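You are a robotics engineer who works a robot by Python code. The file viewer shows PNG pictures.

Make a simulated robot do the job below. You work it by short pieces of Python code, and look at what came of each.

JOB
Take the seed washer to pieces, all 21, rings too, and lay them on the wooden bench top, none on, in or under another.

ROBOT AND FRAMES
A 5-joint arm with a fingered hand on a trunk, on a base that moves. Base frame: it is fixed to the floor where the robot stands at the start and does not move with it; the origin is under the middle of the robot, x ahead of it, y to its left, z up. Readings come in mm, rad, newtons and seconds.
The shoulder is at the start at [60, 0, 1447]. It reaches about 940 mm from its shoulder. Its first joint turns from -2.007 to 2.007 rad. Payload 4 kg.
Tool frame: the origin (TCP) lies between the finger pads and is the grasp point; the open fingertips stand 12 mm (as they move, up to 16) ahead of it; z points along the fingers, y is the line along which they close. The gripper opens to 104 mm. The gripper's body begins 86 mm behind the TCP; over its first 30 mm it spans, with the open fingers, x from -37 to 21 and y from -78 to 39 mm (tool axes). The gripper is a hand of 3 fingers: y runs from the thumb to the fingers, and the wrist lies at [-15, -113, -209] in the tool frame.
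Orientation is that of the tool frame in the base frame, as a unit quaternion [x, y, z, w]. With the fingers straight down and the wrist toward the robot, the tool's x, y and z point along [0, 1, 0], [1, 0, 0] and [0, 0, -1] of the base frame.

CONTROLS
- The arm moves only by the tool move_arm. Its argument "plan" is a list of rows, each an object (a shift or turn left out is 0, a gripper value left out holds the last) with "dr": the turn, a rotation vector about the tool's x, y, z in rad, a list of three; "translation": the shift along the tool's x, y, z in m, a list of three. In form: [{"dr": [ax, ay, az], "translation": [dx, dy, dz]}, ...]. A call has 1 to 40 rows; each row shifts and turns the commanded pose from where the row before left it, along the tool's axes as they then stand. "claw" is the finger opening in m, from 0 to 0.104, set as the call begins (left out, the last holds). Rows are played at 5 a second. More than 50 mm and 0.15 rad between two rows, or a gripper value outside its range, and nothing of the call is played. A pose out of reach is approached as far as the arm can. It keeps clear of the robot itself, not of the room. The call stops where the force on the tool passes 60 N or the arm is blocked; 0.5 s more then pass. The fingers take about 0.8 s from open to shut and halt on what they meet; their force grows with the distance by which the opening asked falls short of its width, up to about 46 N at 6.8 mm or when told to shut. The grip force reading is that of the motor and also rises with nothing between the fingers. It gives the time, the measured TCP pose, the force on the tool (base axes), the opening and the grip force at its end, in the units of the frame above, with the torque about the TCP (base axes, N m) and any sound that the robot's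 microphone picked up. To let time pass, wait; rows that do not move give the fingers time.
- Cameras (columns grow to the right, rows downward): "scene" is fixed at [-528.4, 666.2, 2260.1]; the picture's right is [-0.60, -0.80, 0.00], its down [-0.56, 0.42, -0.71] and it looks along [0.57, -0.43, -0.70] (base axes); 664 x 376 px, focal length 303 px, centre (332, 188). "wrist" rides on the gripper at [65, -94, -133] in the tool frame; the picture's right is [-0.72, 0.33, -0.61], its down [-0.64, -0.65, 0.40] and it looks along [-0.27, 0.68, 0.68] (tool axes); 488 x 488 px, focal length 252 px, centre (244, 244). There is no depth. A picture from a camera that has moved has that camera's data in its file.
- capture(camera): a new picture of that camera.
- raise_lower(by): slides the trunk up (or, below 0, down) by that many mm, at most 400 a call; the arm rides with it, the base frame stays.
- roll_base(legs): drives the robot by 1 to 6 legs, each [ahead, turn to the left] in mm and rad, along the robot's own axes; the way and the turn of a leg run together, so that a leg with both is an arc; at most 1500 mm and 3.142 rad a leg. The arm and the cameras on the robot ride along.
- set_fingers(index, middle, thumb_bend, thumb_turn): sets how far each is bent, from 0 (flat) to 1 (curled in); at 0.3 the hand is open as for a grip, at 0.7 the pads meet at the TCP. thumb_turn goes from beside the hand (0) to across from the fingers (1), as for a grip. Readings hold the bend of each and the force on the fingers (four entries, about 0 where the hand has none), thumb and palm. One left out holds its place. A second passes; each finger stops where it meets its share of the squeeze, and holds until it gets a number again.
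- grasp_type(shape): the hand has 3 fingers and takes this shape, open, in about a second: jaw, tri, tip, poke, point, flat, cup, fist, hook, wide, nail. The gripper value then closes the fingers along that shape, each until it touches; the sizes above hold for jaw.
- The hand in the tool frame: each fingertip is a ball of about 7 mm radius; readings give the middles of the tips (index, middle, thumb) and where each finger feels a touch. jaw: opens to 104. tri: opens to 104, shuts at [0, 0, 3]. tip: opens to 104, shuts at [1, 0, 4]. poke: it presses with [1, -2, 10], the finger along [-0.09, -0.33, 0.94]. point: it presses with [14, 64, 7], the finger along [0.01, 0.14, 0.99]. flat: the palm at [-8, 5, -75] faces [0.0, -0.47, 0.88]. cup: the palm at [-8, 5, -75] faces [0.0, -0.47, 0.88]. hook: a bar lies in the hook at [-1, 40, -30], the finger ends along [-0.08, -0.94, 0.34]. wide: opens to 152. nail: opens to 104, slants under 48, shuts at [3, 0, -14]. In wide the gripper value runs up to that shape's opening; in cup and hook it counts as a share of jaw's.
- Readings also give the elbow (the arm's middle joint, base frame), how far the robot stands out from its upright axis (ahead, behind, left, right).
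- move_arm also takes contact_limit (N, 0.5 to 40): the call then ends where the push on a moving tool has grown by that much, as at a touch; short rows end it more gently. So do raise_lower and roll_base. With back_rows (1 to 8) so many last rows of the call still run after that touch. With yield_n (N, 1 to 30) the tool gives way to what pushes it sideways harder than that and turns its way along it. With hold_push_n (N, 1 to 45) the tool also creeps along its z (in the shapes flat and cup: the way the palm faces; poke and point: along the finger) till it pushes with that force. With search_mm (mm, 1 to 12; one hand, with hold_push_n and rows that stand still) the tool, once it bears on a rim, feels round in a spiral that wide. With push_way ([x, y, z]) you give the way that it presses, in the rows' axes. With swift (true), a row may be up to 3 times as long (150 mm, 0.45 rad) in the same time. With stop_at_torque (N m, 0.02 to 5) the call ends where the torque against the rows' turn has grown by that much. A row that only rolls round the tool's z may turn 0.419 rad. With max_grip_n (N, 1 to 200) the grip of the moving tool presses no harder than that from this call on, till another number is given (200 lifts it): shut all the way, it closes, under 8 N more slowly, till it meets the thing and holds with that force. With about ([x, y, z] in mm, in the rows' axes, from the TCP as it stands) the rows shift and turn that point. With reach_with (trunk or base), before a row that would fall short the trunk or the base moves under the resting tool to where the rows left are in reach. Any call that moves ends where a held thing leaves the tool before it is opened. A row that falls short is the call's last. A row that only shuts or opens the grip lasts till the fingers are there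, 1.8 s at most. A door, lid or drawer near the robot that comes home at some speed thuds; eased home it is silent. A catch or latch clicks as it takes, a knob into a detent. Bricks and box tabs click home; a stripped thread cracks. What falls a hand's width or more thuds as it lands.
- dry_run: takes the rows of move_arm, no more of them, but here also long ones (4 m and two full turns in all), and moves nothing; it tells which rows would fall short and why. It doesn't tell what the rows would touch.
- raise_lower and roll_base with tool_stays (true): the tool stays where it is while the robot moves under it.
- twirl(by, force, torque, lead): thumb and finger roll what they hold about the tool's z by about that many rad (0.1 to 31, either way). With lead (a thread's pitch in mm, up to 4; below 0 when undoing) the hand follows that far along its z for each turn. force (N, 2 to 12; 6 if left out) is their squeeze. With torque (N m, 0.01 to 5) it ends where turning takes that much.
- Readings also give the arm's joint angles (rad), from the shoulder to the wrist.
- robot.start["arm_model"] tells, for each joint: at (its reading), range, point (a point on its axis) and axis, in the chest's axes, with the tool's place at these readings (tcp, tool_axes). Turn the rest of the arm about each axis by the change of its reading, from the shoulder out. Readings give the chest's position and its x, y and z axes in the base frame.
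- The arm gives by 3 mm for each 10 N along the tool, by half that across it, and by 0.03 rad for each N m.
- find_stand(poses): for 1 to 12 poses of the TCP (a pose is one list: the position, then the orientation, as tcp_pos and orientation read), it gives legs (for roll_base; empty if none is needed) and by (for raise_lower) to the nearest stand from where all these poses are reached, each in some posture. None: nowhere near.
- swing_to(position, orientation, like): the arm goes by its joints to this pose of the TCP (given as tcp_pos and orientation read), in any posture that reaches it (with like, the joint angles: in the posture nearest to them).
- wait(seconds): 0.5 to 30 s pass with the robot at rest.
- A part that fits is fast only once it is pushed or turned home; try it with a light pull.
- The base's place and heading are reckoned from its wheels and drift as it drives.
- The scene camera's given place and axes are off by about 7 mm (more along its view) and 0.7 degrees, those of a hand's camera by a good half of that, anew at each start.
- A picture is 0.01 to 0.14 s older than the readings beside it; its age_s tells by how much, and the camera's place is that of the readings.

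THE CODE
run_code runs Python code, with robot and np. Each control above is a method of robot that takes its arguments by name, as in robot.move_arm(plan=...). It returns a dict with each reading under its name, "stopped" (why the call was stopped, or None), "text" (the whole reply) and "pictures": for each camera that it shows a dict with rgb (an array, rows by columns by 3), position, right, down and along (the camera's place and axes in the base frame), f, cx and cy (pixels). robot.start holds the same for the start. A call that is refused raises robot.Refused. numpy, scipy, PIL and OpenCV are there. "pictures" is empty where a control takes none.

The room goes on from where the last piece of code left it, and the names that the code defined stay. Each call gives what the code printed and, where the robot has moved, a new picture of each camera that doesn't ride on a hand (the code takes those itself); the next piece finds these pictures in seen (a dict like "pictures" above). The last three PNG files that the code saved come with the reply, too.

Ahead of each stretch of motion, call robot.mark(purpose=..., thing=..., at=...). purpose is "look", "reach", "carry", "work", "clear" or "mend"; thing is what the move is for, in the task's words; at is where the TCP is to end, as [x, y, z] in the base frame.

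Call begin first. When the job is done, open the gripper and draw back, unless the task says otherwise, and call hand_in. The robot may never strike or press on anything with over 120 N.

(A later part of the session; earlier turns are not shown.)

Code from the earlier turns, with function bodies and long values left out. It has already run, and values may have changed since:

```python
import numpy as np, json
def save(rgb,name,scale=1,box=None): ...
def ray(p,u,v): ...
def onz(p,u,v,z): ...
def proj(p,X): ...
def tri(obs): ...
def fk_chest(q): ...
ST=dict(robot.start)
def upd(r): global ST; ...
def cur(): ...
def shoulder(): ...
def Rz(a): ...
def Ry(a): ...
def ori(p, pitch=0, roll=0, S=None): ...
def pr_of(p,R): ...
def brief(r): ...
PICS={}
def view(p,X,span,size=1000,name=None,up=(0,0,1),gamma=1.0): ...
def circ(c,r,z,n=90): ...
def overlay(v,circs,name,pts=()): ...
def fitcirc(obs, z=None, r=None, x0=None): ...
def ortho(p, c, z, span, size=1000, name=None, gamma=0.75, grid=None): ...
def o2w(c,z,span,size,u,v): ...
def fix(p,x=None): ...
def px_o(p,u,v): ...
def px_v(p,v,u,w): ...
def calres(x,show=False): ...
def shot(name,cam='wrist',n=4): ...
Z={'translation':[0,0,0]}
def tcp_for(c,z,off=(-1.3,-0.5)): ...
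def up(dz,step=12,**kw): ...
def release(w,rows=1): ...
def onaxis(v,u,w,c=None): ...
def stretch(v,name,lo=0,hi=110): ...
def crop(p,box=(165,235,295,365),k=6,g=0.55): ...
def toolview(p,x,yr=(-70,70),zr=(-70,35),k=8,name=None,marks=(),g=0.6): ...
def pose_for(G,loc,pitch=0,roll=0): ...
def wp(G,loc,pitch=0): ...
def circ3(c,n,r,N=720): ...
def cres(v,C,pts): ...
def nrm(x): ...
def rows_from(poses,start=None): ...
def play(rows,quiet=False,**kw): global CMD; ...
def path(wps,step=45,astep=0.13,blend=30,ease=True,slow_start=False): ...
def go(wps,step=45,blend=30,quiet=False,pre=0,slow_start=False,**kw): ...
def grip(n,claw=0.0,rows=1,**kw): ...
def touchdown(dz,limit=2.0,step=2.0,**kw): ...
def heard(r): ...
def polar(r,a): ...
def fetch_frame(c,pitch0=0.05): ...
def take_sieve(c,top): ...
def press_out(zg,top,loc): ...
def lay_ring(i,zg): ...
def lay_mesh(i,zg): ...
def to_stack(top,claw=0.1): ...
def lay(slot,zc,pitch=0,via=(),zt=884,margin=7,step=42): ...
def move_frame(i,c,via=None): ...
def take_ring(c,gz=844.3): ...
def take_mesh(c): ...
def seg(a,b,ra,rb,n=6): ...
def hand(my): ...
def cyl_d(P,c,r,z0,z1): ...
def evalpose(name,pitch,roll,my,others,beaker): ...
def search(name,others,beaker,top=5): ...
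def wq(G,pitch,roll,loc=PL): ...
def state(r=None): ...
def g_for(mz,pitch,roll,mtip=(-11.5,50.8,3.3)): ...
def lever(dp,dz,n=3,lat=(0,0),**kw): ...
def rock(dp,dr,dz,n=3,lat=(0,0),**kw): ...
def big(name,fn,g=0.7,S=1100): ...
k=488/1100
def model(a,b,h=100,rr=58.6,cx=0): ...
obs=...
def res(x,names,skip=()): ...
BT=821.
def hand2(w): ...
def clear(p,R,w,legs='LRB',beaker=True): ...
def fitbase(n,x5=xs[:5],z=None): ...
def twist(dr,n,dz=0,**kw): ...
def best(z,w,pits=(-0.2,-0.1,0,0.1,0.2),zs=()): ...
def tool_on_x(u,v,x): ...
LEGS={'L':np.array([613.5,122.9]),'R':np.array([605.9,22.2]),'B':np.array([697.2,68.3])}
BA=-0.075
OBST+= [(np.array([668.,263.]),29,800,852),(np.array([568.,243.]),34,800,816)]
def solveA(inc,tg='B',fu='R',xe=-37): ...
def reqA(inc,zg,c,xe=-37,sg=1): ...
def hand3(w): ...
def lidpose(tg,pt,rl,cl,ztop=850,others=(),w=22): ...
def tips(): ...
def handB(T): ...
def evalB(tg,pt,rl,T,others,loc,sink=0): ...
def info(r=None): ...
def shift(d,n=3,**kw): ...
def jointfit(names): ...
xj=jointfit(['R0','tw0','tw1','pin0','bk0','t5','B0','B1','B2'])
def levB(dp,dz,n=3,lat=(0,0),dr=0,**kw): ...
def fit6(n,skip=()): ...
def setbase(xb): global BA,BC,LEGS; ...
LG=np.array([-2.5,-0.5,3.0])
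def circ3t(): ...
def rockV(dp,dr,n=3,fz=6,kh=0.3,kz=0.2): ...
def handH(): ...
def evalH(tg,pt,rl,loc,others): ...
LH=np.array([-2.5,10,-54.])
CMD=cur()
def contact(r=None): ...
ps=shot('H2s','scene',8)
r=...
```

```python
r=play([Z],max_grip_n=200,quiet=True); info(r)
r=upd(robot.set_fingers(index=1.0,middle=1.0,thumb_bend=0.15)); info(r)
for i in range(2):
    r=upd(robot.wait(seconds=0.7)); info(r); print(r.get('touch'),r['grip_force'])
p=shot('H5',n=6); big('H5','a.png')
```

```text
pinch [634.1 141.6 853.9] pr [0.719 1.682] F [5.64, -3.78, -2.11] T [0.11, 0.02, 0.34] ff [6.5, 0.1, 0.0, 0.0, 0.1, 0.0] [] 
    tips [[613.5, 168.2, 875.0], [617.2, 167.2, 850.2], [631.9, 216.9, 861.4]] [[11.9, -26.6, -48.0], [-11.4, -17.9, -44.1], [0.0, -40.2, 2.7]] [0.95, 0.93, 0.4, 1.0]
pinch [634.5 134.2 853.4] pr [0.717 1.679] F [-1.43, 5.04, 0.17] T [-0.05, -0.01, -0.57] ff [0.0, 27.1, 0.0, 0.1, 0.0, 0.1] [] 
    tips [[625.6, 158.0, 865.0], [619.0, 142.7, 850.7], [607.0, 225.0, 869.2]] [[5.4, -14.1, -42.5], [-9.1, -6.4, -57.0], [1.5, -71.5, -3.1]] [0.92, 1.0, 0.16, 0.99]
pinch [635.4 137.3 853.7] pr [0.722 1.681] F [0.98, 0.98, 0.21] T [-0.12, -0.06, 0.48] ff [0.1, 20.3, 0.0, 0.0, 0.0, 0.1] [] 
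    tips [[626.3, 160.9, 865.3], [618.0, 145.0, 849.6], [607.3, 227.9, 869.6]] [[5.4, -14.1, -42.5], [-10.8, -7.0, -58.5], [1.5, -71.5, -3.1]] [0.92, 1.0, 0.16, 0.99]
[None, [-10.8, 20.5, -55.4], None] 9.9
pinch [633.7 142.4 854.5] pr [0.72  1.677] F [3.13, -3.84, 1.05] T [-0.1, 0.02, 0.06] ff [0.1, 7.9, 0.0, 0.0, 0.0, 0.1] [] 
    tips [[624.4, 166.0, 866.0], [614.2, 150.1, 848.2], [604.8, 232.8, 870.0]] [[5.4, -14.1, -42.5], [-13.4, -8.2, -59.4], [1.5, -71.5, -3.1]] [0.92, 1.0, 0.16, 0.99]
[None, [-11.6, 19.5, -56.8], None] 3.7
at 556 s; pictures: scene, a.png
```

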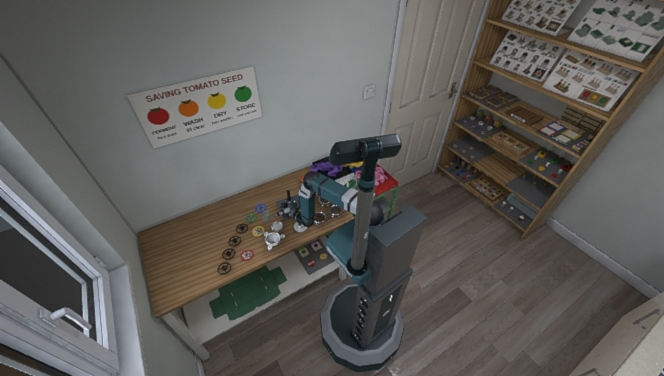

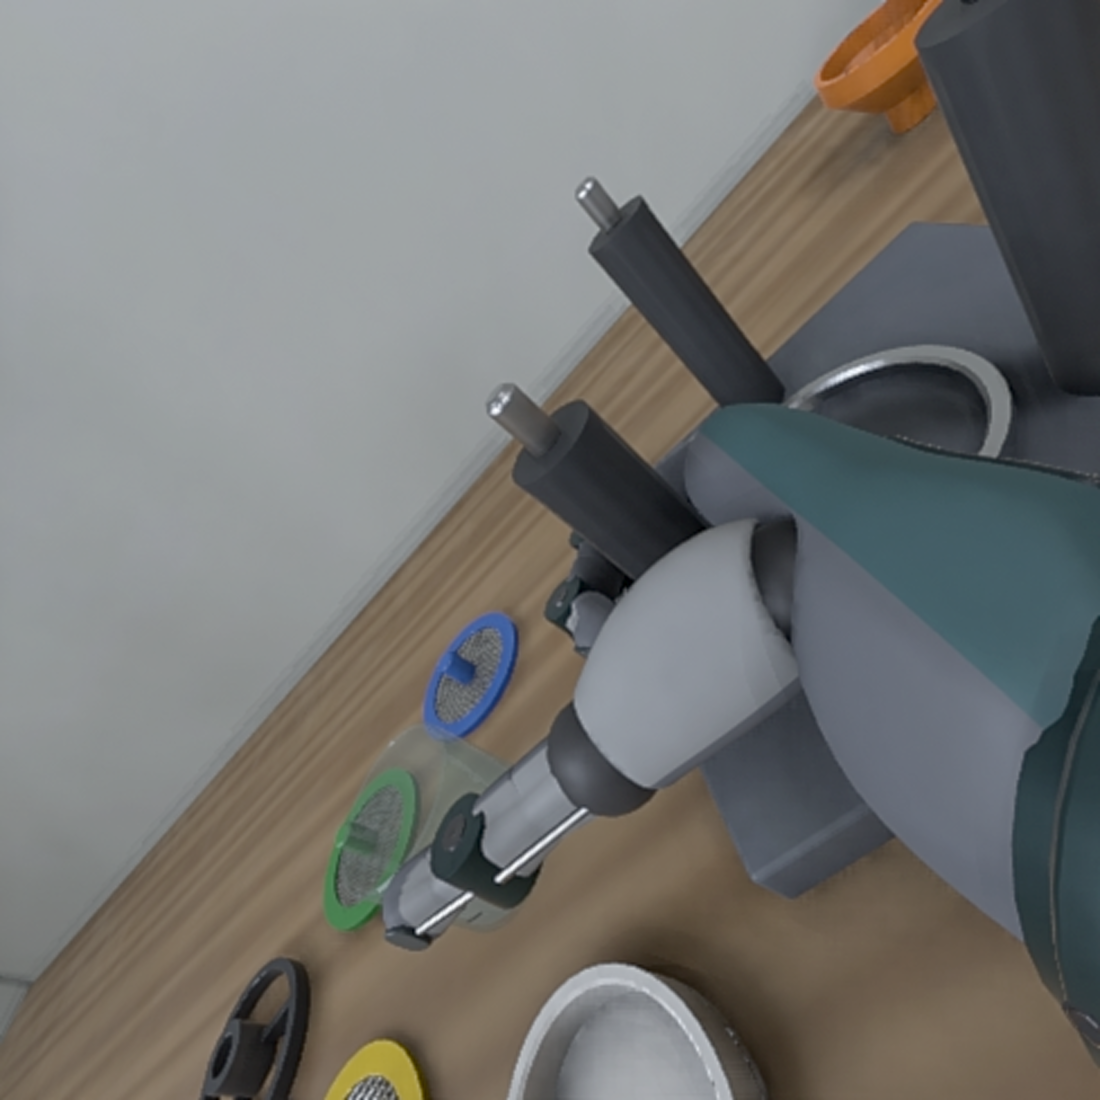

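```python
obs['H5']=dict(FL=(757,882),BR=(915,223),pL=(501,399),pB=(586,186))
xb=fitbase('H5',xj[:5]); setbase(xb)
p,R=cur(); print('leg in tool',R.T@(np.r_[LEGS['L'],853]-p))
def handD(w=18):
    S=[];tag=[]
    def add(L,t): S.extend(L); tag.extend([t]*len(L))
    y=w/2+5.5; f=(y-17)/42
    t1=(0,-31-27*f,-20-2*f); t2=(0,-40-12*f,-48-2*f)
    add(seg((0,-y,3),t1,7.5,10),'t1'); add(seg(t1,t2,10,14),'t2'); add(seg(t2,(0,-38,-85),15,21),'t3')
    for x,t,xk,zk in ((6,'i',10,-72),(-11,'m',-14,-77)):
        dip=(x*1.04,32+30*f,-5-9*f); pip=(x*1.09,44+19*f,-28-11*f)
        add(seg((x,y,4),dip,7,8),t+'1'); add(seg(dip,pip,8,9,8),t+'2'); add(seg(pip,(xk,38,zk),9,11.5,8),t+'3')
    add(seg((-15,26,-80),(-20,-50,-120),14,18,10),'palm'); add(seg((6,26,-80),(2,-50,-120),14,18,10),'palm')
    add(seg((-15,-62,-142),(-15,-113,-209),33,35,8),'wrist'); add([np.array([65,-94,-133,24.])],'cam')
    return np.array(S),np.array(tag)
def evalD(c,ang,tg,pt,rl,others,w=18):
    M=model(*xj[:5]); Rb=Rz(ang)[:2,:2]; o=np.array(c)-Rb@np.array(M['p'+tg][:2]); Lg={n:o+Rb@np.array(M['p'+n][:2]) for n in 'LRB'}
    S,tag=handD(w); p,R=pose_for(np.r_[c,850],LG,pt,rl); P=p+S[:,:3]@R.T; rad=S[:,3]
    B=(P[:,:2]-o)@Rb; ein=np.minimum(77.6-abs(B[:,0]),81.8-abs(B[:,1]))
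    e=np.maximum(-ein,0); g1=np.where(e<rad,P[:,2]-np.sqrt(np.maximum(rad**2-e**2,0))-BT,99)
    dr=np.linalg.norm(B,axis=1); e=np.maximum(np.maximum(dr-39.3,35-dr),0); g2=np.where(e<rad,P[:,2]-np.sqrt(np.maximum(rad**2-e**2,0))-BT-4,99)
    g=np.minimum(g1,g2); i=g.argmin(); dz=-g[i]; P[:,2]+=dz; g=g+dz
    out={n:min((cyl_d(P,Lg[n],10,BT,904.5)-rad).min(),(cyl_d(P,Lg[n],4,BT,921)-rad).min()) for n in others}
    for t in ('m1','m2','m3','palm'): out[t]=g[tag==t].min()
    out['tip']=g[np.where(tag=='m1')[0][0]]
    out['ob']=min((cyl_d(P,*q)-rad).min() for q in OBST2); out['low']=(P[:,2]-rad)[tag=='wrist'].min()
    print(pt,rl,'zg',round(850+dz,1),'iota',round(np.degrees(np.arcsin(-R[2,2]))),'inc',round(np.degrees(np.arcsin(R[2,1]))),tag[i],'ring' if g2[i]<g1[i] else 'base',S[i,:3].round(),'l',round(np.linalg.norm(P[i,:2]-c)),'edge',round(ein[i]),{k:round(v) for k,v in out.items()})
    return 850+dz
OBST2=[q for j,q in enumerate(OBST) if j!=4]+[(np.array([489.3,127.4]),41,800,810),(np.array([489.3,127.4]),14.5,800,826)]
for ang in (0.0,0.1):
  print(ang)
  for pt,rl in ((0.7,1.45),(0.7,1.55),(0.7,1.65),(0.7,1.75),(0.7,1.85),(0.78,1.5),(0.78,1.6),(0.78,1.7),(0.78,1.8),(0.85,1.55),(0.85,1.7)): evalD((600,143),ang,'L',pt,rl,'RB')
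```

```text
[644.321  87.326 819.901  -0.194] [ 0.2 -0.1 -0.2  1.3 -0.8 -0.2  1.1 -0.6]
FL [583.922 182.604 819.901]
FR [552.336  22.023 819.901]
BL [736.307 152.63  819.901]
BR [704.721  -7.952 819.901]
pL [625.523 141.215 917.981]
pR [606.514  44.571 917.981]
pB [699.717  76.43  917.981]
{'L': array([625.523, 141.215]), 'R': array([606.514,  44.571]), 'B': array([699.717,  76.43 ])} [643.918  87.405] -0.19422002707726693
leg in tool [ -5.741   4.901 -59.79 ]
0.0
0.7 1.45 zg 841.1 iota 14 inc -2 m1 ring [-11.  18.   2.] l 18 edge 46 {'R': 5, 'B': 51, 'm1': 0, 'm2': 4, 'm3': 7, 'palm': 14, 'tip': 1, 'ob': 8, 'low': 835}
0.7 1.55 zg 843.0 iota 11 inc -7 m1 ring [-11.  24.  -1.] l 24 edge 53 {'R': 4, 'B': 51, 'm1': 0, 'm2': 3, 'm3': 3, 'palm': 9, 'tip': 2, 'ob': 7, 'low': 833}
0.7 1.65 zg 846.6 iota 8 inc -11 m3 ring [-13.  41. -42.] l 61 edge 47 {'R': 4, 'B': 51, 'm1': 1, 'm2': 3, 'm3': 0, 'palm': 5, 'tip': 6, 'ob': 8, 'low': 833}
0.7 1.75 zg 852.4 iota 4 inc -16 m3 ring [-13.  41. -42.] l 59 edge 46 {'R': 5, 'B': 52, 'm1': 5, 'm2': 4, 'm3': 0, 'palm': 4, 'tip': 12, 'ob': 10, 'low': 835}
0.7 1.85 zg 858.2 iota 1 inc -20 m3 ring [-13.  41. -49.] l 63 edge 39 {'R': 6, 'B': 53, 'm1': 8, 'm2': 5, 'm3': 0, 'palm': 4, 'tip': 17, 'ob': 13, 'low': 837}
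0.78 1.5 zg 841.2 iota 9 inc -2 m1 ring [-11.  21.   1.] l 21 edge 49 {'R': 5, 'B': 52, 'm1': 0, 'm2': 4, 'm3': 3, 'palm': 6, 'tip': 1, 'ob': -2, 'low': 821}
0.78 1.6 zg 844.8 iota 6 inc -6 m3 ring [-13.  41. -49.] l 66 edge 43 {'R': 5, 'B': 52, 'm1': 1, 'm2': 4, 'm3': 0, 'palm': 3, 'tip': 4, 'ob': -1, 'low': 820}
0.78 1.7 zg 851.0 iota 2 inc -11 m3 ring [-13.  41. -49.] l 65 edge 42 {'R': 5, 'B': 52, 'm1': 5, 'm2': 5, 'm3': 0, 'palm': 2, 'tip': 11, 'ob': 1, 'low': 823}
0.78 1.8 zg 857.1 iota -1 inc -15 m3 ring [-13.  41. -49.] l 63 edge 41 {'R': 5, 'B': 52, 'm1': 9, 'm2': 6, 'm3': 0, 'palm': 1, 'tip': 17, 'ob': 4, 'low': 826}
0.85 1.55 zg 842.8 iota 4 inc -2 m3 ring [-13.  41. -49.] l 66 edge 44 {'R': 6, 'B': 52, 'm1': 1, 'm2': 4, 'm3': 0, 'palm': 0, 'tip': 3, 'ob': -6, 'low': 810}
0.85 1.7 zg 852.7 iota -1 inc -8 palm base [-15.  26. -80.] l 86 edge 11 {'R': 5, 'B': 52, 'm1': 8, 'm2': 6, 'm3': 0, 'palm': 0, 'tip': 13, 'ob': -3, 'low': 814}
0.1
0.7 1.45 zg 841.1 iota 14 inc -2 m1 ring [-11.  18.   2.] l 18 edge 48 {'R': 11, 'B': 54, 'm1': 0, 'm2': 4, 'm3': 6, 'palm': 14, 'tip': 1, 'ob': 8, 'low': 835}
0.7 1.55 zg 843.0 iota 11 inc -7 m1 ring [-11.  24.  -1.] l 24 edge 54 {'R': 11, 'B': 54, 'm1': 0, 'm2': 3, 'm3': 2, 'palm': 8, 'tip': 2, 'ob': 7, 'low': 833}
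0.7 1.65 zg 846.8 iota 8 inc -11 m3 ring [-13.  41. -42.] l 61 edge 41 {'R': 11, 'B': 54, 'm1': 2, 'm2': 3, 'm3': 0, 'palm': 5, 'tip': 6, 'ob': 8, 'low': 833}
0.7 1.75 zg 852.5 iota 4 inc -16 m3 ring [-13.  41. -42.] l 59 edge 40 {'R': 11, 'B': 54, 'm1': 5, 'm2': 4, 'm3': 0, 'palm': 4, 'tip': 12, 'ob': 10, 'low': 835}
0.7 1.85 zg 858.0 iota 1 inc -20 m3 ring [-13.  41. -42.] l 57 edge 38 {'R': 12, 'B': 55, 'm1': 7, 'm2': 4, 'm3': 0, 'palm': 3, 'tip': 17, 'ob': 13, 'low': 837}
0.78 1.5 zg 841.2 iota 9 inc -2 m1 ring [-11.  21.   1.] l 21 edge 51 {'R': 12, 'B': 54, 'm1': 0, 'm2': 4, 'm3': 2, 'palm': 6, 'tip': 1, 'ob': -2, 'low': 821}
0.78 1.6 zg 844.9 iota 6 inc -6 m3 ring [-13.  41. -42.] l 61 edge 42 {'R': 11, 'B': 54, 'm1': 2, 'm2': 4, 'm3': 0, 'palm': 3, 'tip': 4, 'ob': -1, 'low': 821}
0.78 1.7 zg 850.8 iota 2 inc -11 m3 ring [-13.  41. -42.] l 60 edge 42 {'R': 11, 'B': 54, 'm1': 5, 'm2': 4, 'm3': 0, 'palm': 2, 'tip': 10, 'ob': 1, 'low': 823}
0.78 1.8 zg 856.5 iota -1 inc -15 m3 ring [-13.  41. -42.] l 58 edge 41 {'R': 12, 'B': 55, 'm1': 8, 'm2': 5, 'm3': 0, 'palm': 1, 'tip': 16, 'ob': 4, 'low': 825}
0.85 1.55 zg 842.7 iota 4 inc -2 m3 ring [-13.  41. -42.] l 62 edge 43 {'R': 12, 'B': 55, 'm1': 1, 'm2': 4, 'm3': 0, 'palm': 1, 'tip': 3, 'ob': -7, 'low': 810}
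0.85 1.7 zg 852.7 iota -1 inc -8 palm base [-15.  26. -80.] l 86 edge 4 {'R': 11, 'B': 55, 'm1': 8, 'm2': 6, 'm3': 1, 'palm': 0, 'tip': 12, 'ob': -3, 'low': 814}
at 556 s; pictures: none, as the robot has not moved
```

```python
robot.mark(purpose='work',thing='base, turned by its left leg',at=[627,195,858])
G=CMD[0]+CMD[1]@LH; print(G)
r=play(rows_from([pose_for(G+np.array([-34,1,8])*f,LH,0.72,1.68) for f in (0.08,0.2,0.35,0.5,0.65,0.8,0.92,1)]),contact_limit=20,quiet=True); info(r)
p=shot('H6',n=6); big('H6','a.png')
```

```text
[633.025 139.313 852.573]
pinch [599.3 140.1 860.4] pr [0.723 1.683] F [-1.4, 7.9, 0.2] T [0.07, -0.02, -0.37] ff [0.0, 14.7, 0.1, 0.1, 0.1, 0.0] [] 
    tips [[597.2, 158.9, 867.7], [588.3, 150.5, 858.2], [569.5, 230.1, 876.4]] [[3.1, -4.7, -41.2], [-7.7, -4.3, -52.3], [1.5, -71.5, -3.1]] [0.89, 0.96, 0.16, 0.99]
at 559 s; pictures: scene, a.png
```

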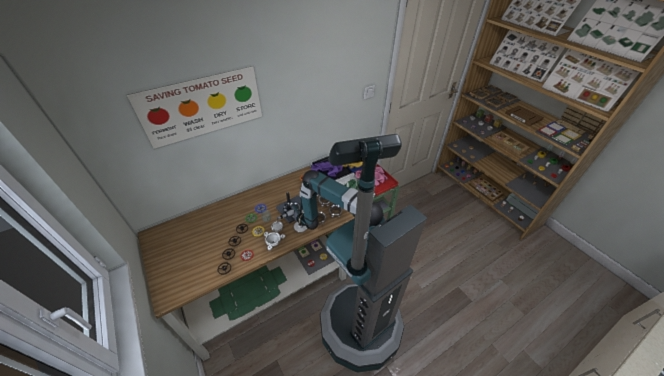

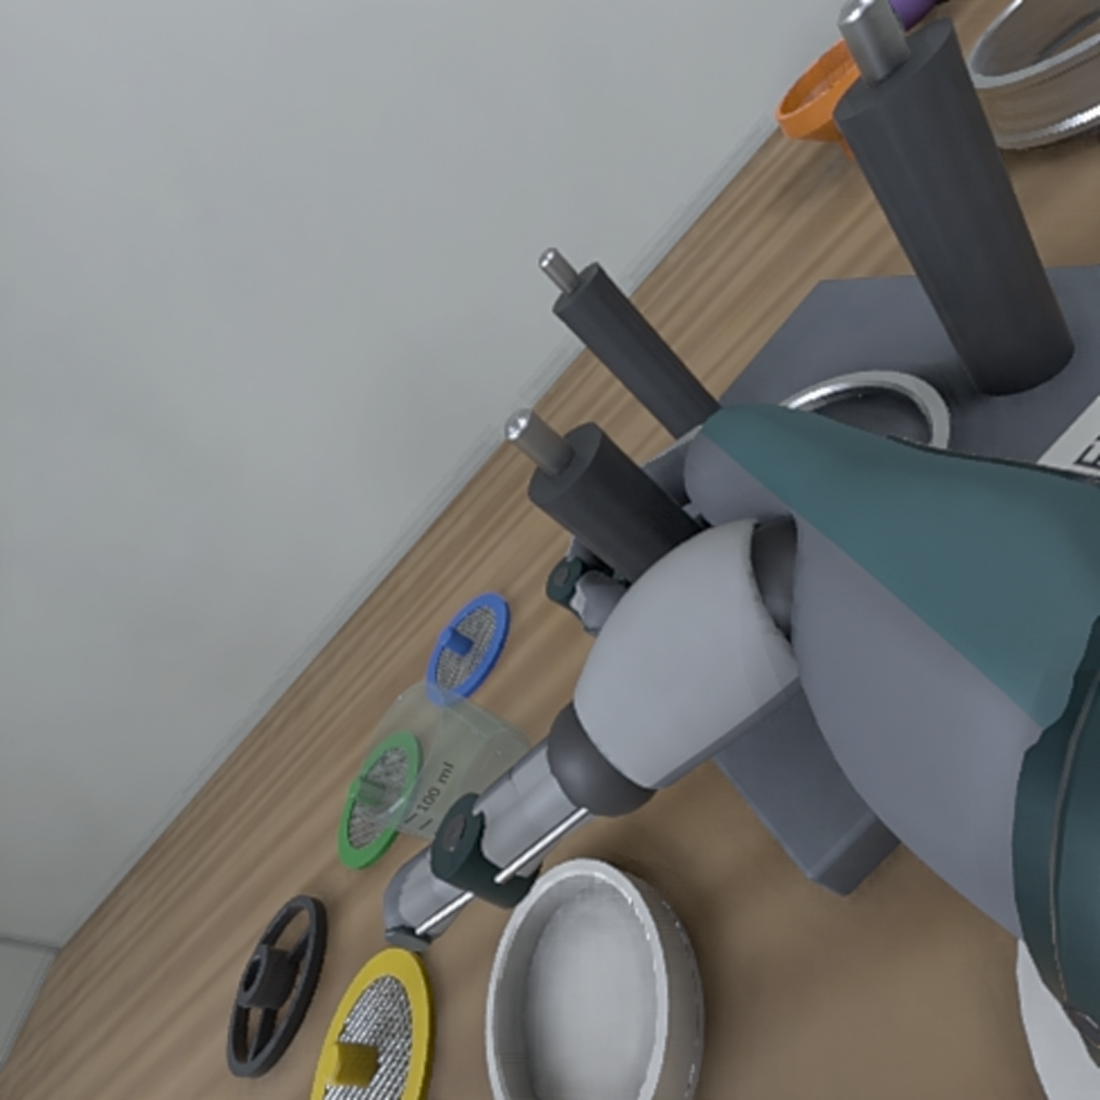

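```python
robot.mark(purpose='reach',thing='left leg, sideways fingertip grip',at=[597,136,848])
r=upd(robot.grasp_type(shape='jaw')); info(r)
r=upd(robot.wait(seconds=0.6)); info(r); print(r['shape'])
p=shot('H7',n=6); big('H7','a.png')
```

```text
pinch [599.5 139.8 861. ] pr [0.719 1.681] F [0.5, 0.1, -0.2] T [0.01, 0.0, -0.03] ff [0.0, 0.1, 0.0, 0.1, 0.1, 0.0] [] 
    tips [[671.3, 157.4, 854.8], [665.1, 159.6, 837.5], [580.2, 225.9, 872.8]] [[6.8, 55.1, 4.2], [-11.6, 52.7, 3.9], [0.1, -60.1, 0.9]] [0.33, 0.34, 0.33, 0.98]
pinch [599.4 139.8 860.7] pr [0.719 1.681] F [0.04, 0.03, -0.34] T [0.03, -0.02, 0.01] ff [0.0, 0.0, 0.1, 0.1, 0.0, 0.0] [] 
    tips [[671.8, 155.7, 853.6], [669.8, 155.7, 836.3], [581.1, 226.6, 872.2]] [[6.1, 56.8, 3.3], [-11.2, 58.9, 3.8], [0.0, -59.7, 2.1]] [0.31, 0.3, 0.3, 0.97]
jaw
at 560 s; pictures: scene, a.png
```

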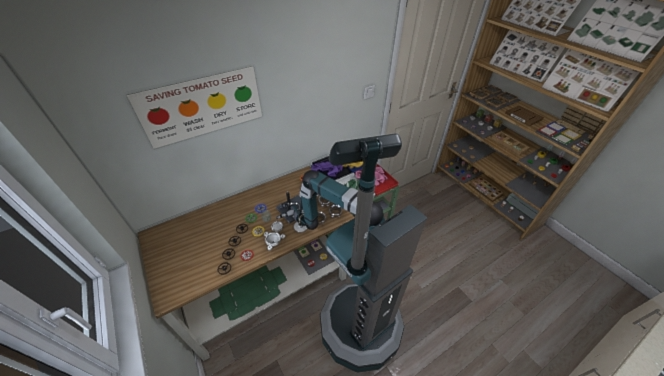

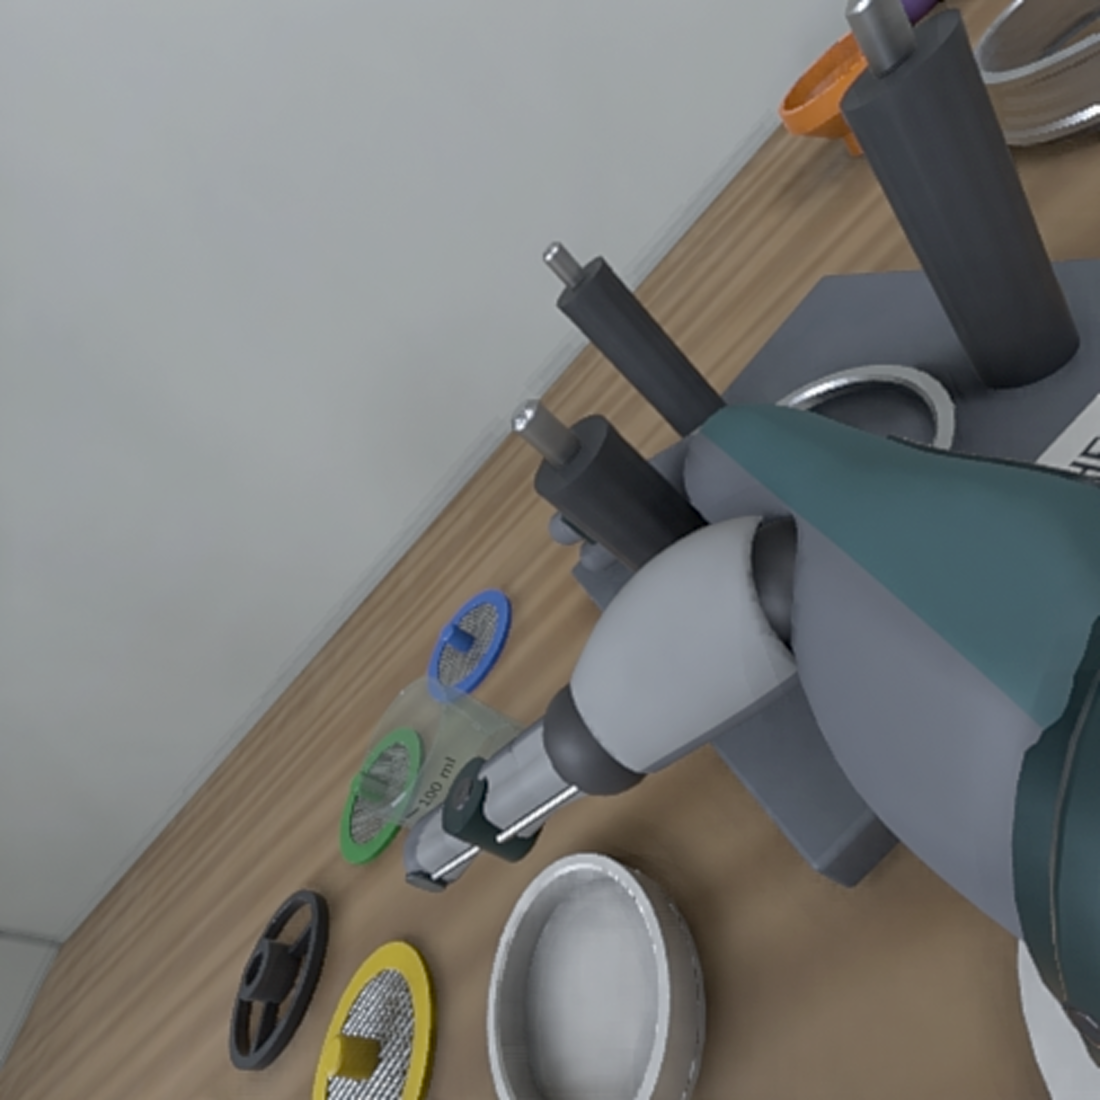

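```python
obs['H7']=dict(FL=(820,870),BR=(824,276),BL=(572,571),pL=(526,416),pB=(554,254))
xb=fitbase('H7',xj[:5]); setbase(xb)
q=PICS['H7']; print('R foot',onz(q,1025*k,348*k,821.5),'R top',onz(q,902*k,62*k,903),'L top',onz(q,571*k,455*k,903))
p,R=cur(); print('leg in tool',R.T@(np.r_[LEGS['L'],860]-p))
for pt,rl in ((0.72,1.6),(0.72,1.7),(0.72,1.85)): evalD(LEGS['L'],BA,'L',pt,rl,'RB',30)
```

```text
[623.379  90.338 819.403   0.021] [ 0.4 -0.5  0.1  2.5  1.4 -0.5 -0.1  1.3 -1.4 -2.8]
FL [544.065 170.558 819.403]
FR [547.421   6.934 819.403]
BL [699.337 173.742 819.403]
BR [702.693  10.118 819.403]
pL [593.53  138.984 917.483]
pR [595.55   40.509 917.483]
pB [679.825  91.496 917.483]
{'L': array([593.53 , 138.984]), 'R': array([595.55 ,  40.509]), 'B': array([679.825,  91.496])} [622.968  90.329] 0.020506932309886
R foot [598.588  37.608 821.5  ] R top [597.921  38.015 903.   ] L top [597.066 138.539 903.   ]
leg in tool [ -4.424   6.201 -58.112]
0.72 1.6 zg 844.2 iota 8 inc -8 m3 ring [-13.  43. -43.] l 63 edge 47 {'R': 6, 'B': 49, 'm1': 0, 'm2': 3, 'm3': 0, 'palm': 5, 'tip': 1, 'ob': 3, 'low': 829}
0.72 1.7 zg 850.3 iota 5 inc -13 m3 ring [-13.  43. -43.] l 62 edge 46 {'R': 6, 'B': 50, 'm1': 4, 'm2': 4, 'm3': 0, 'palm': 4, 'tip': 5, 'ob': 6, 'low': 831}
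0.72 1.85 zg 859.0 iota 0 inc -20 m3 ring [-13.  43. -43.] l 59 edge 44 {'R': 7, 'B': 50, 'm1': 9, 'm2': 5, 'm3': 0, 'palm': 3, 'tip': 12, 'ob': 10, 'low': 835}
at 560 s; pictures: none, as the robot has not moved
```

```python
cL=np.array([596.0,138.2]); LEGS['L']=cL; LEGS['R']=np.array([597.5,39.])
LS=np.array([-2.5,-0.5,1.5]); LQ=LS
CMD=cur(); G0=CMD[0]+CMD[1]@LS; print(G0)
fs=(0.06,0.18,0.32,0.46,0.6,0.74,0.87,0.96,1)
r=play(rows_from([pose_for(G0+(np.r_[cL,857]-G0)*f,LS,0.72,1.68-0.06*f) for f in fs]),claw=0.05,contact_limit=4,quiet=True); info(r)
p=shot('D0',n=6); big('D0','a.png')
ps=shot('D0s','scene',8); view(ps,(500,70,850),380,1000,'b.png',gamma=0.7)
```

```text
[625.169 189.921 857.426]
pinch [597.3 139.1 857.5] pr [0.719 1.618] F [0.0, 0.3, 0.5] T [0.0, -0.02, 0.01] ff [0.0, 0.1, 0.1, 0.0, 0.0, 0.0] [] 
    tips [[623.4, 119.4, 859.9], [621.0, 118.5, 843.5], [575.4, 161.8, 865.3]] [[5.4, 31.2, 4.0], [-11.1, 32.7, 4.0], [0.3, -32.9, 2.7]] [0.51, 0.51, 0.53, 1.0]
at 564 s; pictures: scene, a.png, b.png
```

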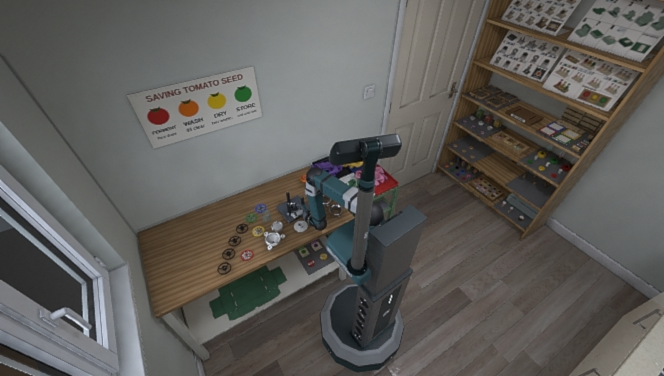

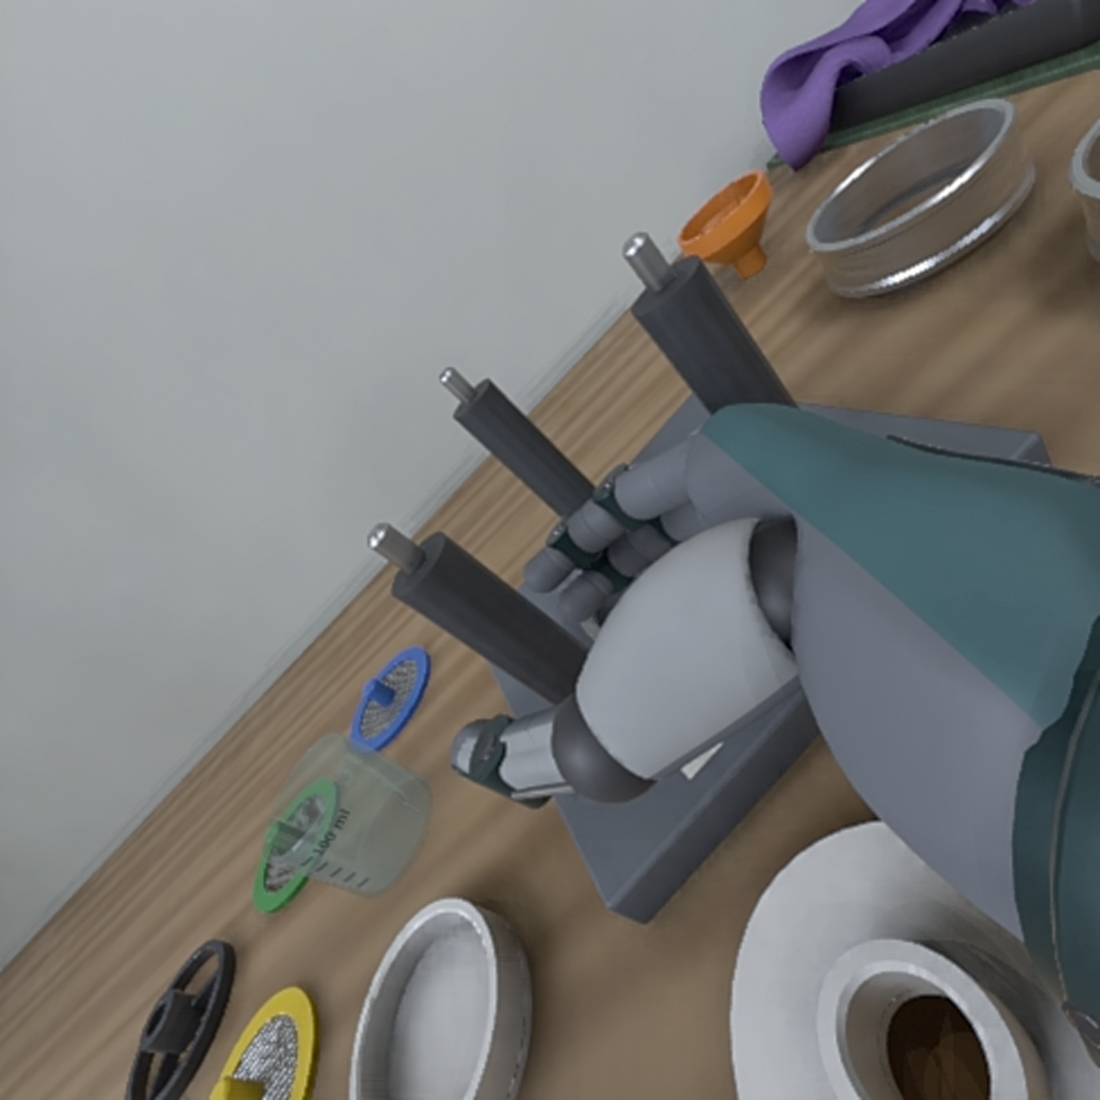

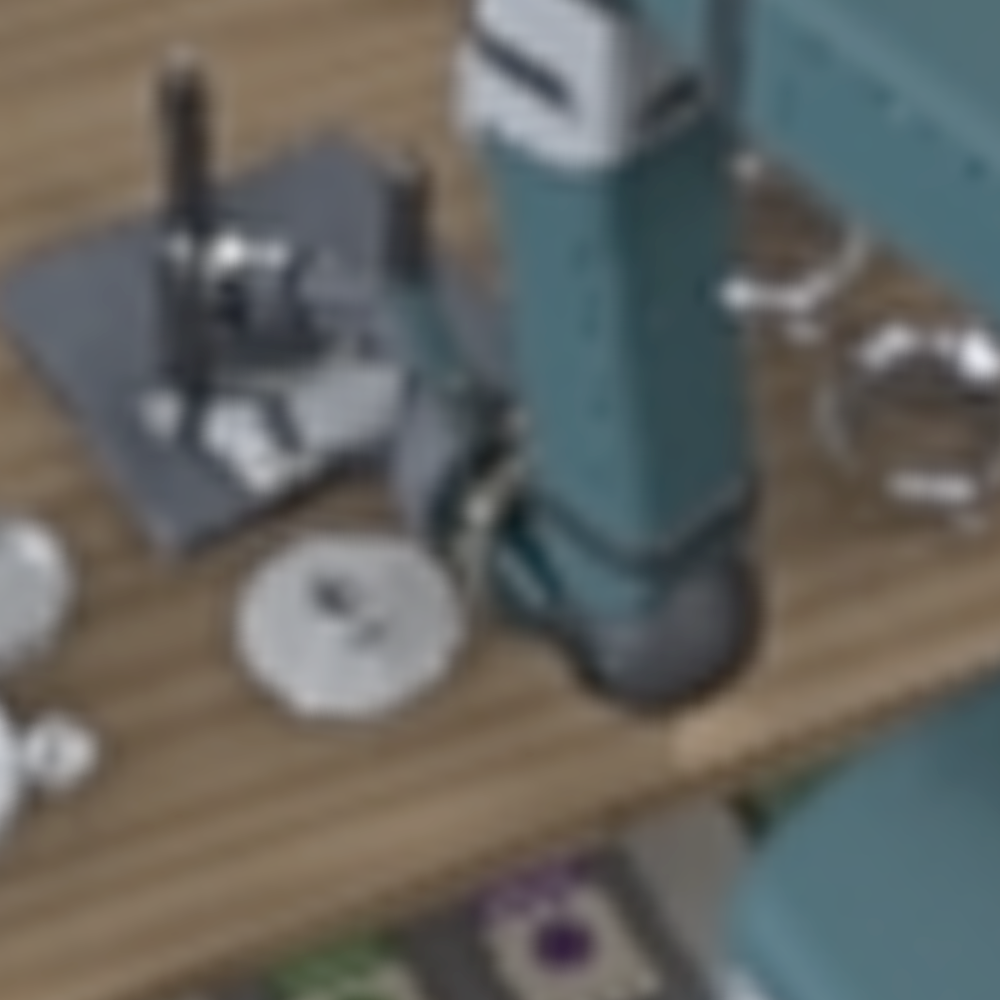

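```python
obs['D0']=dict(FL=(607,908),BR=(695,393),FR=(1038,433),pL=(379,536),pB=(448,376),pR=(637,245))
xb=fitbase('D0',xj[:5])
q=PICS['D0']
print(tri([(PICS['D0'],379*k,536*k),(PICS['H7'],526*k,416*k)]), tri([(PICS['D0'],419*k,566*k),(PICS['H7'],571*k,455*k)]),onz(q,419*k,566*k,903))
```

```text
[623.558  89.908 818.913   0.022] [ 4.7 -1.1  0.2 -1.8 -0.5  4.8 -1.1 -0.4 -1.8 -2.  -1.9 -1. ]
FL [544.118 170.004 818.913]
FR [547.729   6.386 818.913]
BL [699.386 173.431 818.913]
BR [702.997   9.812 818.913]
pL [593.633 138.508 916.992]
pR [595.806  40.036 916.992]
pB [680.001  91.154 916.992]
(array([595.918, 138.818, 916.482]), [0.4, 0.4]) (array([595.354, 138.745, 903.255]), [0.5, 0.5]) [594.673 138.797 903.   ]
at 564 s; pictures: none, as the robot has not moved
```

```python
cL=np.array([595.3,138.8]); CMD=cur()
r=play(rows_from([pose_for(np.r_[cL,855],LS,0.72,1.62),pose_for(np.r_[cL,852],LS,0.72,1.62)]),claw=0.028,max_grip_n=8,quiet=True); info(r)
r=touchdown(14,limit=4,step=2,quiet=True); info(r); print(r.get('touch'))
r=upd(robot.wait(seconds=0.5)); print(contact(),r.get('touch')); info(r)
```

```text
pinch [594.1 138.7 850.5] pr [0.719 1.618] F [-1.1, 0.1, -0.6] T [-0.03, -0.01, -0.01] ff [0.0, 0.1, 0.0, 0.1, 0.0, 0.0] [] 
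    tips [[613.1, 125.2, 854.5], [611.2, 125.0, 838.5], [580.1, 155.7, 856.0]] [[5.5, 21.6, 3.6], [-10.6, 22.9, 4.4], [-0.2, -23.0, 4.0]] [0.59, 0.58, 0.58, 1.0]
{'time_s': 566.2, 'stopped': "stopped in row 4: the force on the tool changed by as much as was asked; the commanded pose now lies on the row's line, as far along as the tool got", 'tcp_pos': [593.7, 137.6, 851.7], 'contact_force': [0.9, 0.0, 0.5], 'ft_torque': [0.0, -0.03, -0.01], 'gripper_width': 29.2, 'grip_force': 0.0, 'finger forces': [0.0, 1.0, 0.0, 0.0, 0.0, 0.1]}
   err [-1.073  0.315 11.648] tips [[6.3, 20.8, 4.2], [-12.4, 22.0, 4.1], [-0.2, -23.0, 4.0]] touch [None, [-14.2, 16.0, 4.8], None] 
pinch [593.8 139.1 849.1] pr [0.719 1.618] F [0.9, 0.0, 0.5] T [0.0, -0.03, -0.01] ff [0.0, 1.0, 0.0, 0.0, 0.0, 0.1] [] stopped in row 4: the force on the tool changed by as much as was asked; the commanded pose now lies on the row's line, as far along as the tool got
    tips [[612.8, 126.6, 854.0], [609.6, 125.8, 835.5], [579.8, 156.1, 854.6]] [[6.3, 20.8, 4.2], [-12.4, 22.0, 4.1], [-0.2, -23.0, 4.0]] [0.59, 0.58, 0.58, 1.0]
[None, [-14.2, 16.0, 4.8], None]
(array([572.3, 159.7, 823. ]), array([-32.7, -25.6,   6. ])) [None, [-12.9, 15.7, 3.3], None]
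pinch [593.7 139.2 849.1] pr [0.719 1.618] F [0.37, -0.81, -0.06] T [-0.03, 0.0, 0.01] ff [0.1, 1.0, 0.0, 0.0, 0.0, 0.0] [] 
    tips [[612.7, 126.7, 854.0], [611.0, 126.7, 836.7], [579.8, 155.2, 854.4]] [[6.3, 20.8, 4.2], [-10.9, 22.3, 5.5], [-0.4, -22.2, 3.4]] [0.59, 0.58, 0.59, 1.0]
at 567 s; pictures: scene
```

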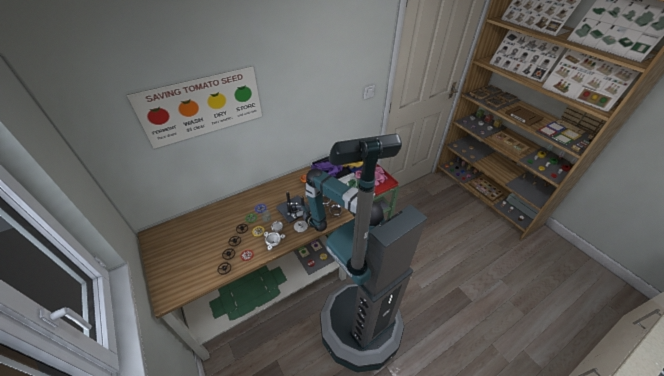

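```python
r=shift((3.2,-2.6,0),2)
r=touchdown(12,limit=5,step=2,quiet=True); info(r); print(r.get('touch'))
r=upd(robot.wait(seconds=0.5)); print(contact(),r.get('touch')); info(r)
```

```text
pinch [597.3 136.8 849.8] pr [0.718 1.615] F [0.2, -0.4, -0.5] T [-0.01, -0.01, -0.02] ff [0.0, 0.0, 0.1, 0.0, 0.0, 0.1] [] 
    tips [[616.2, 124.2, 854.7], [612.3, 123.6, 837.3], [583.4, 152.9, 855.1]] [[6.3, 20.8, 4.2], [-11.5, 21.1, 3.5], [-0.4, -22.2, 3.4]] [0.59, 0.59, 0.59, 1.0]
{'time_s': 569.6, 'stopped': "stopped in row 6: the force on the tool changed by as much as was asked; the commanded pose now lies on the row's line, as far along as the tool got", 'tcp_pos': [597.1, 135.6, 847.2], 'contact_force': [-0.2, -0.9, 4.2], 'ft_torque': [-0.07, -0.11, 0.03], 'gripper_width': 28.0, 'grip_force': 0.0, 'finger forces': [0.0, 4.7, 0.0, 0.1, 0.1, 0.1]}
   err [0.2 0.6 7.5] tips [[6.3, 20.8, 4.2], [-11.5, 21.1, 3.5], [-0.4, -22.2, 3.4]] touch [None, [-16.3, 25.7, 5.0], None] 
pinch [597.2 137.1 844.6] pr [0.726 1.613] F [-0.2, -0.9, 4.2] T [-0.07, -0.11, 0.03] ff [0.0, 4.7, 0.0, 0.1, 0.1, 0.1] [] stopped in row 6: the force on the tool changed by as much as was asked; the commanded pose now lies on the row's line, as far along as the tool got
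    tips [[616.1, 124.6, 849.6], [612.3, 124.0, 832.3], [583.3, 153.1, 849.7]] [[6.3, 20.8, 4.2], [-11.5, 21.1, 3.5], [-0.4, -22.2, 3.4]] [0.59, 0.59, 0.59, 1.0]
[None, [-16.3, 25.7, 5.0], None]
(array([619.6, 119.8, 823. ]), array([-19.3,  30.5,   6.5])) [None, [-16.2, 25.2, 5.6], None]
pinch [597.4 137.1 844.8] pr [0.727 1.616] F [0.68, -0.14, 3.8] T [-0.07, -0.1, -0.03] ff [0.1, 4.3, 0.0, 0.0, 0.0, 0.0] [] 
    tips [[616.3, 124.5, 849.8], [612.5, 123.9, 832.4], [583.5, 153.2, 850.0]] [[6.3, 20.8, 4.2], [-11.5, 21.1, 3.5], [-0.4, -22.2, 3.4]] [0.59, 0.6, 0.59, 1.0]
at 570 s; pictures: scene
```

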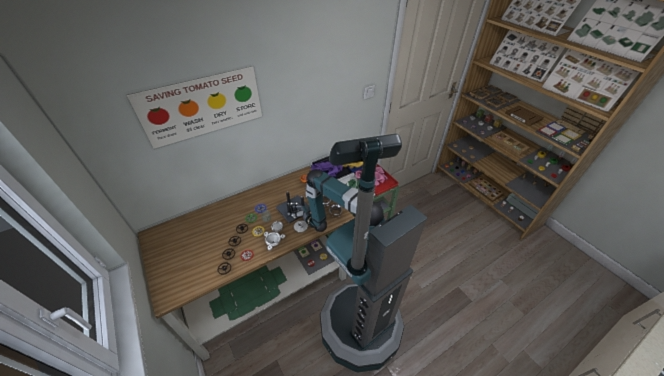

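```python
CMD=cur(); G=CMD[0]+CMD[1]@LS
r=play(rows_from([pose_for(G+[0,0,1.5],LS,0.725,1.645),pose_for(G+[0,0,2.8],LS,0.725,1.67)]),quiet=True); info(r); print(r.get('touch'))
r=grip(8); info(r)
```

```text
pinch [596.2 136.5 846.1] pr [0.718 1.669] F [0.1, -0.4, 1.9] T [-0.14, 0.04, 0.02] ff [0.0, 2.2, 0.0, 0.1, 0.1, 0.0] [] 
    tips [[615.1, 123.6, 850.1], [610.9, 123.9, 832.8], [582.5, 152.4, 852.3]] [[6.3, 20.8, 4.2], [-11.5, 21.1, 3.5], [-0.4, -22.2, 3.4]] [0.59, 0.59, 0.59, 1.0]
[None, [-18.3, 45.3, -44.0], None]
{'time_s': 572.3, 'stopped': None, 'tcp_pos': [596.5, 134.9, 848.4], 'contact_force': [2.2, -1.3, 2.2], 'ft_torque': [-0.11, -0.04, 0.0], 'gripper_width': 19.1, 'grip_force': 7.8, 'finger forces': [5.2, 4.3, 0.0, 0.0, 7.2, 0.1]}
   tips [[6.1, 12.9, 4.5], [-11.2, 18.0, 4.1], [0.2, -18.2, 2.8]] touch [[5.0, 7.6, 4.1], [-12.1, 12.9, 3.2], [1.1, -13.5, 3.3]]
pinch [596.6 136.5 845.9] pr [0.721 1.671] F [1.16, -0.24, 1.88] T [-0.11, -0.04, 0.0] ff [5.2, 4.3, 0.0, 0.0, 7.2, 0.1] [] 
    tips [[610.0, 129.1, 851.3], [609.6, 126.5, 833.5], [585.5, 149.2, 852.0]] [[6.1, 12.9, 4.5], [-11.2, 18.0, 4.1], [0.2, -18.2, 2.8]] [0.65, 0.62, 0.62, 1.0]
at 572 s; pictures: scene
```

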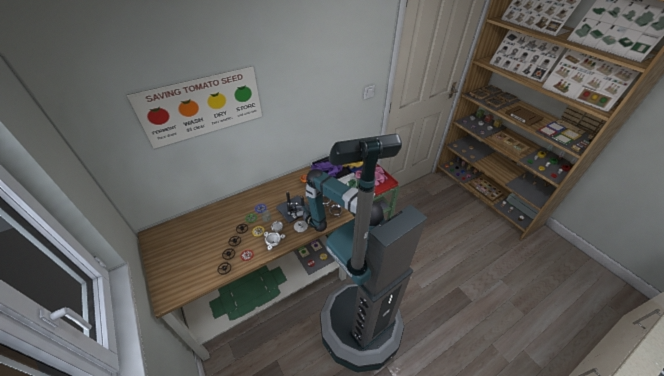

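```python
robot.mark(purpose='work',thing='left leg, pulled out of the base',at=[597,135,860])
r=shift((0.8,0.8,-1.5),2)
r=play([Z,Z],claw=0.0,max_grip_n=200,quiet=True); r=upd(robot.wait(seconds=0.6)); info(r); print(r['touch'])
FU=np.array([-18.3,45.3,-44])
def rollD(dr,dp=0,n=3,fz=10,kh=0.3,kz=0.2,dz=0,lat=(0,0)):
    F=np.array(ST.get('mean force',ST['contact_force'])); d=np.r_[F[:2]*kh+np.array(lat),(F[2]-fz)*kz+dz]
    p,R=CMD; pt,rl=pr_of(p,R); G=p+R@LS; zm=(p+R@FU)[2]; poses=[]
    for i in range(1,n+1):
        f=i/n; q,Q=pose_for(G+np.r_[d[:2]*f,0],LS,pt+dp*f,rl+dr*f); q=q+[0,0,zm+d[2]*f-(q+Q@FU)[2]]; poses.append((q,Q))
    r=play(rows_from(poses),quiet=True)
    if not r['stopped']: globals()['CMD']=poses[-1]
    info(r); p,R=cur(); F=np.array(r['contact_force']); T=np.array(r['ft_torque'])+np.cross((R@-LS)/1000,F); a=(R@(FU-LS))[:2]/1000
    Nb=(T[0]*a[1]-T[1]*a[0])/(a@a); print('    Nb %.1f pull %.1f'%(Nb,Nb-F[2]),'inc',np.degrees(np.arcsin(R[2,1])).round(1),r.get('touch')); return r
for i in range(2):
    r=rollD(0.05,fz=8)
    if heard(r) or r['stopped'] or r['finger forces'][0]<8: break
```

```text
pinch [597.7 135.8 845.4] pr [0.721 1.669] F [0.0, -1.4, 7.0] T [-0.16, -0.06, 0.05] ff [4.6, 6.1, 0.0, 0.1, 7.7, 0.1] [] 
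    tips [[611.1, 128.4, 850.8], [609.2, 125.7, 833.2], [586.6, 148.5, 851.4]] [[6.1, 12.9, 4.5], [-11.3, 16.9, 3.0], [0.2, -18.2, 2.8]] [0.66, 0.62, 0.61, 1.0]
pinch [597.3 136.6 844.6] pr [0.723 1.672] F [-0.96, 0.95, 5.99] T [-0.04, -0.09, 0.03] ff [28.0, 13.0, 0.0, 0.0, 43.3, 0.0] [] 
    tips [[609.5, 129.1, 850.8], [608.7, 126.8, 835.8], [586.6, 147.4, 848.3]] [[6.6, 12.0, 3.6], [-8.0, 16.0, 2.8], [-1.9, -16.1, 1.9]] [0.66, 0.64, 0.62, 1.0]
[[6.2, 9.5, 4.3], [-9.4, 12.6, 3.2], [0.0, -12.2, 3.1]]
pinch [598.9 136.7 846.2] pr [0.723 1.713] F [1.5, -1.2, 3.8] T [-0.49, -0.15, 0.07] ff [26.8, 24.9, 0.0, 0.0, 44.5, 0.0] [] 
    tips [[611.1, 128.9, 851.9], [610.2, 128.1, 834.7], [588.2, 147.6, 850.2]] [[6.6, 12.0, 3.6], [-10.2, 15.9, 3.7], [-2.1, -16.3, 1.9]] [0.66, 0.63, 0.62, 1.0]
    Nb 7.8 pull 4.0 inc -13.4 [[4.5, 8.7, 3.3], [-12.1, 13.7, 3.2], [-1.5, -11.9, 2.1]]
pinch [597.5 138.2 848.2] pr [0.714 1.743] F [1.2, 1.5, 2.6] T [-0.95, -0.04, 0.08] ff [25.6, 31.5, 0.0, 0.0, 44.3, 0.1] [] 
    tips [[609.7, 130.1, 853.6], [608.6, 129.8, 836.4], [587.3, 149.5, 851.7]] [[6.6, 12.0, 3.6], [-10.2, 15.9, 3.7], [-3.0, -16.1, 2.7]] [0.67, 0.63, 0.62, 1.0]
    Nb 15.4 pull 12.8 inc -15.0 [[4.0, 8.5, 3.7], [-12.1, 13.3, 2.3], [-2.0, -11.9, 2.7]]
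at 576 s; pictures: scene
```

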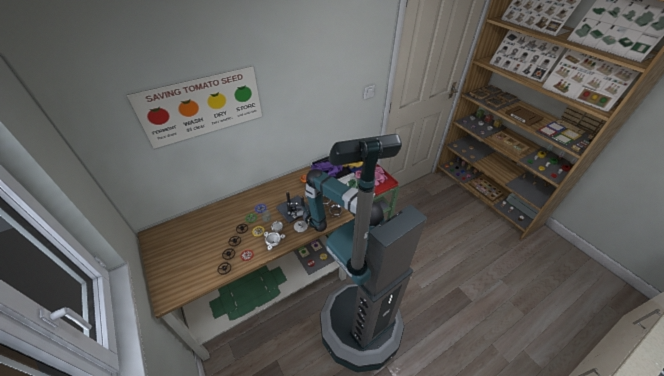

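```python
for fz in (14,20):
    r=rollD(0.035,fz=fz,kz=0.3)
    if heard(r) or r['stopped'] or r['finger forces'][0]<8: break
p=shot('D1',n=6); big('D1','a.png')
```

```text
pinch [597.7 137.7 848.4] pr [0.712 1.756] F [-4.3, 9.5, 8.0] T [-1.56, 0.05, -0.06] ff [24.5, 43.8, 0.1, 0.1, 47.2, 0.0] [] 
    tips [[609.2, 131.2, 853.4], [608.7, 129.4, 836.5], [587.6, 149.1, 852.1]] [[5.9, 10.5, 4.3], [-10.2, 15.9, 3.7], [-3.0, -16.1, 2.7]] [0.67, 0.64, 0.62, 1.0]
    Nb 25.9 pull 17.9 inc -15.7 [[4.6, 8.2, 2.9], [-15.5, 45.2, -46.7], [-2.4, -12.9, 1.7]]
pinch [597.7 137.8 848.8] pr [0.705 1.775] F [-1.2, 7.6, 13.8] T [-1.81, 0.19, -0.04] ff [24.3, 45.1, 0.1, 0.1, 43.8, 0.0] [] 
    tips [[609.2, 131.2, 853.5], [609.2, 129.2, 837.6], [586.8, 149.1, 850.6]] [[5.9, 10.5, 4.3], [-8.9, 16.4, 3.7], [-5.3, -16.0, 2.3]] [0.67, 0.64, 0.62, 1.0]
    Nb 30.4 pull 16.6 inc -16.9 [[4.8, 7.8, 3.0], [-14.9, 44.8, -49.2], [-3.7, -11.7, 2.3]]
at 578 s; pictures: scene, a.png
```

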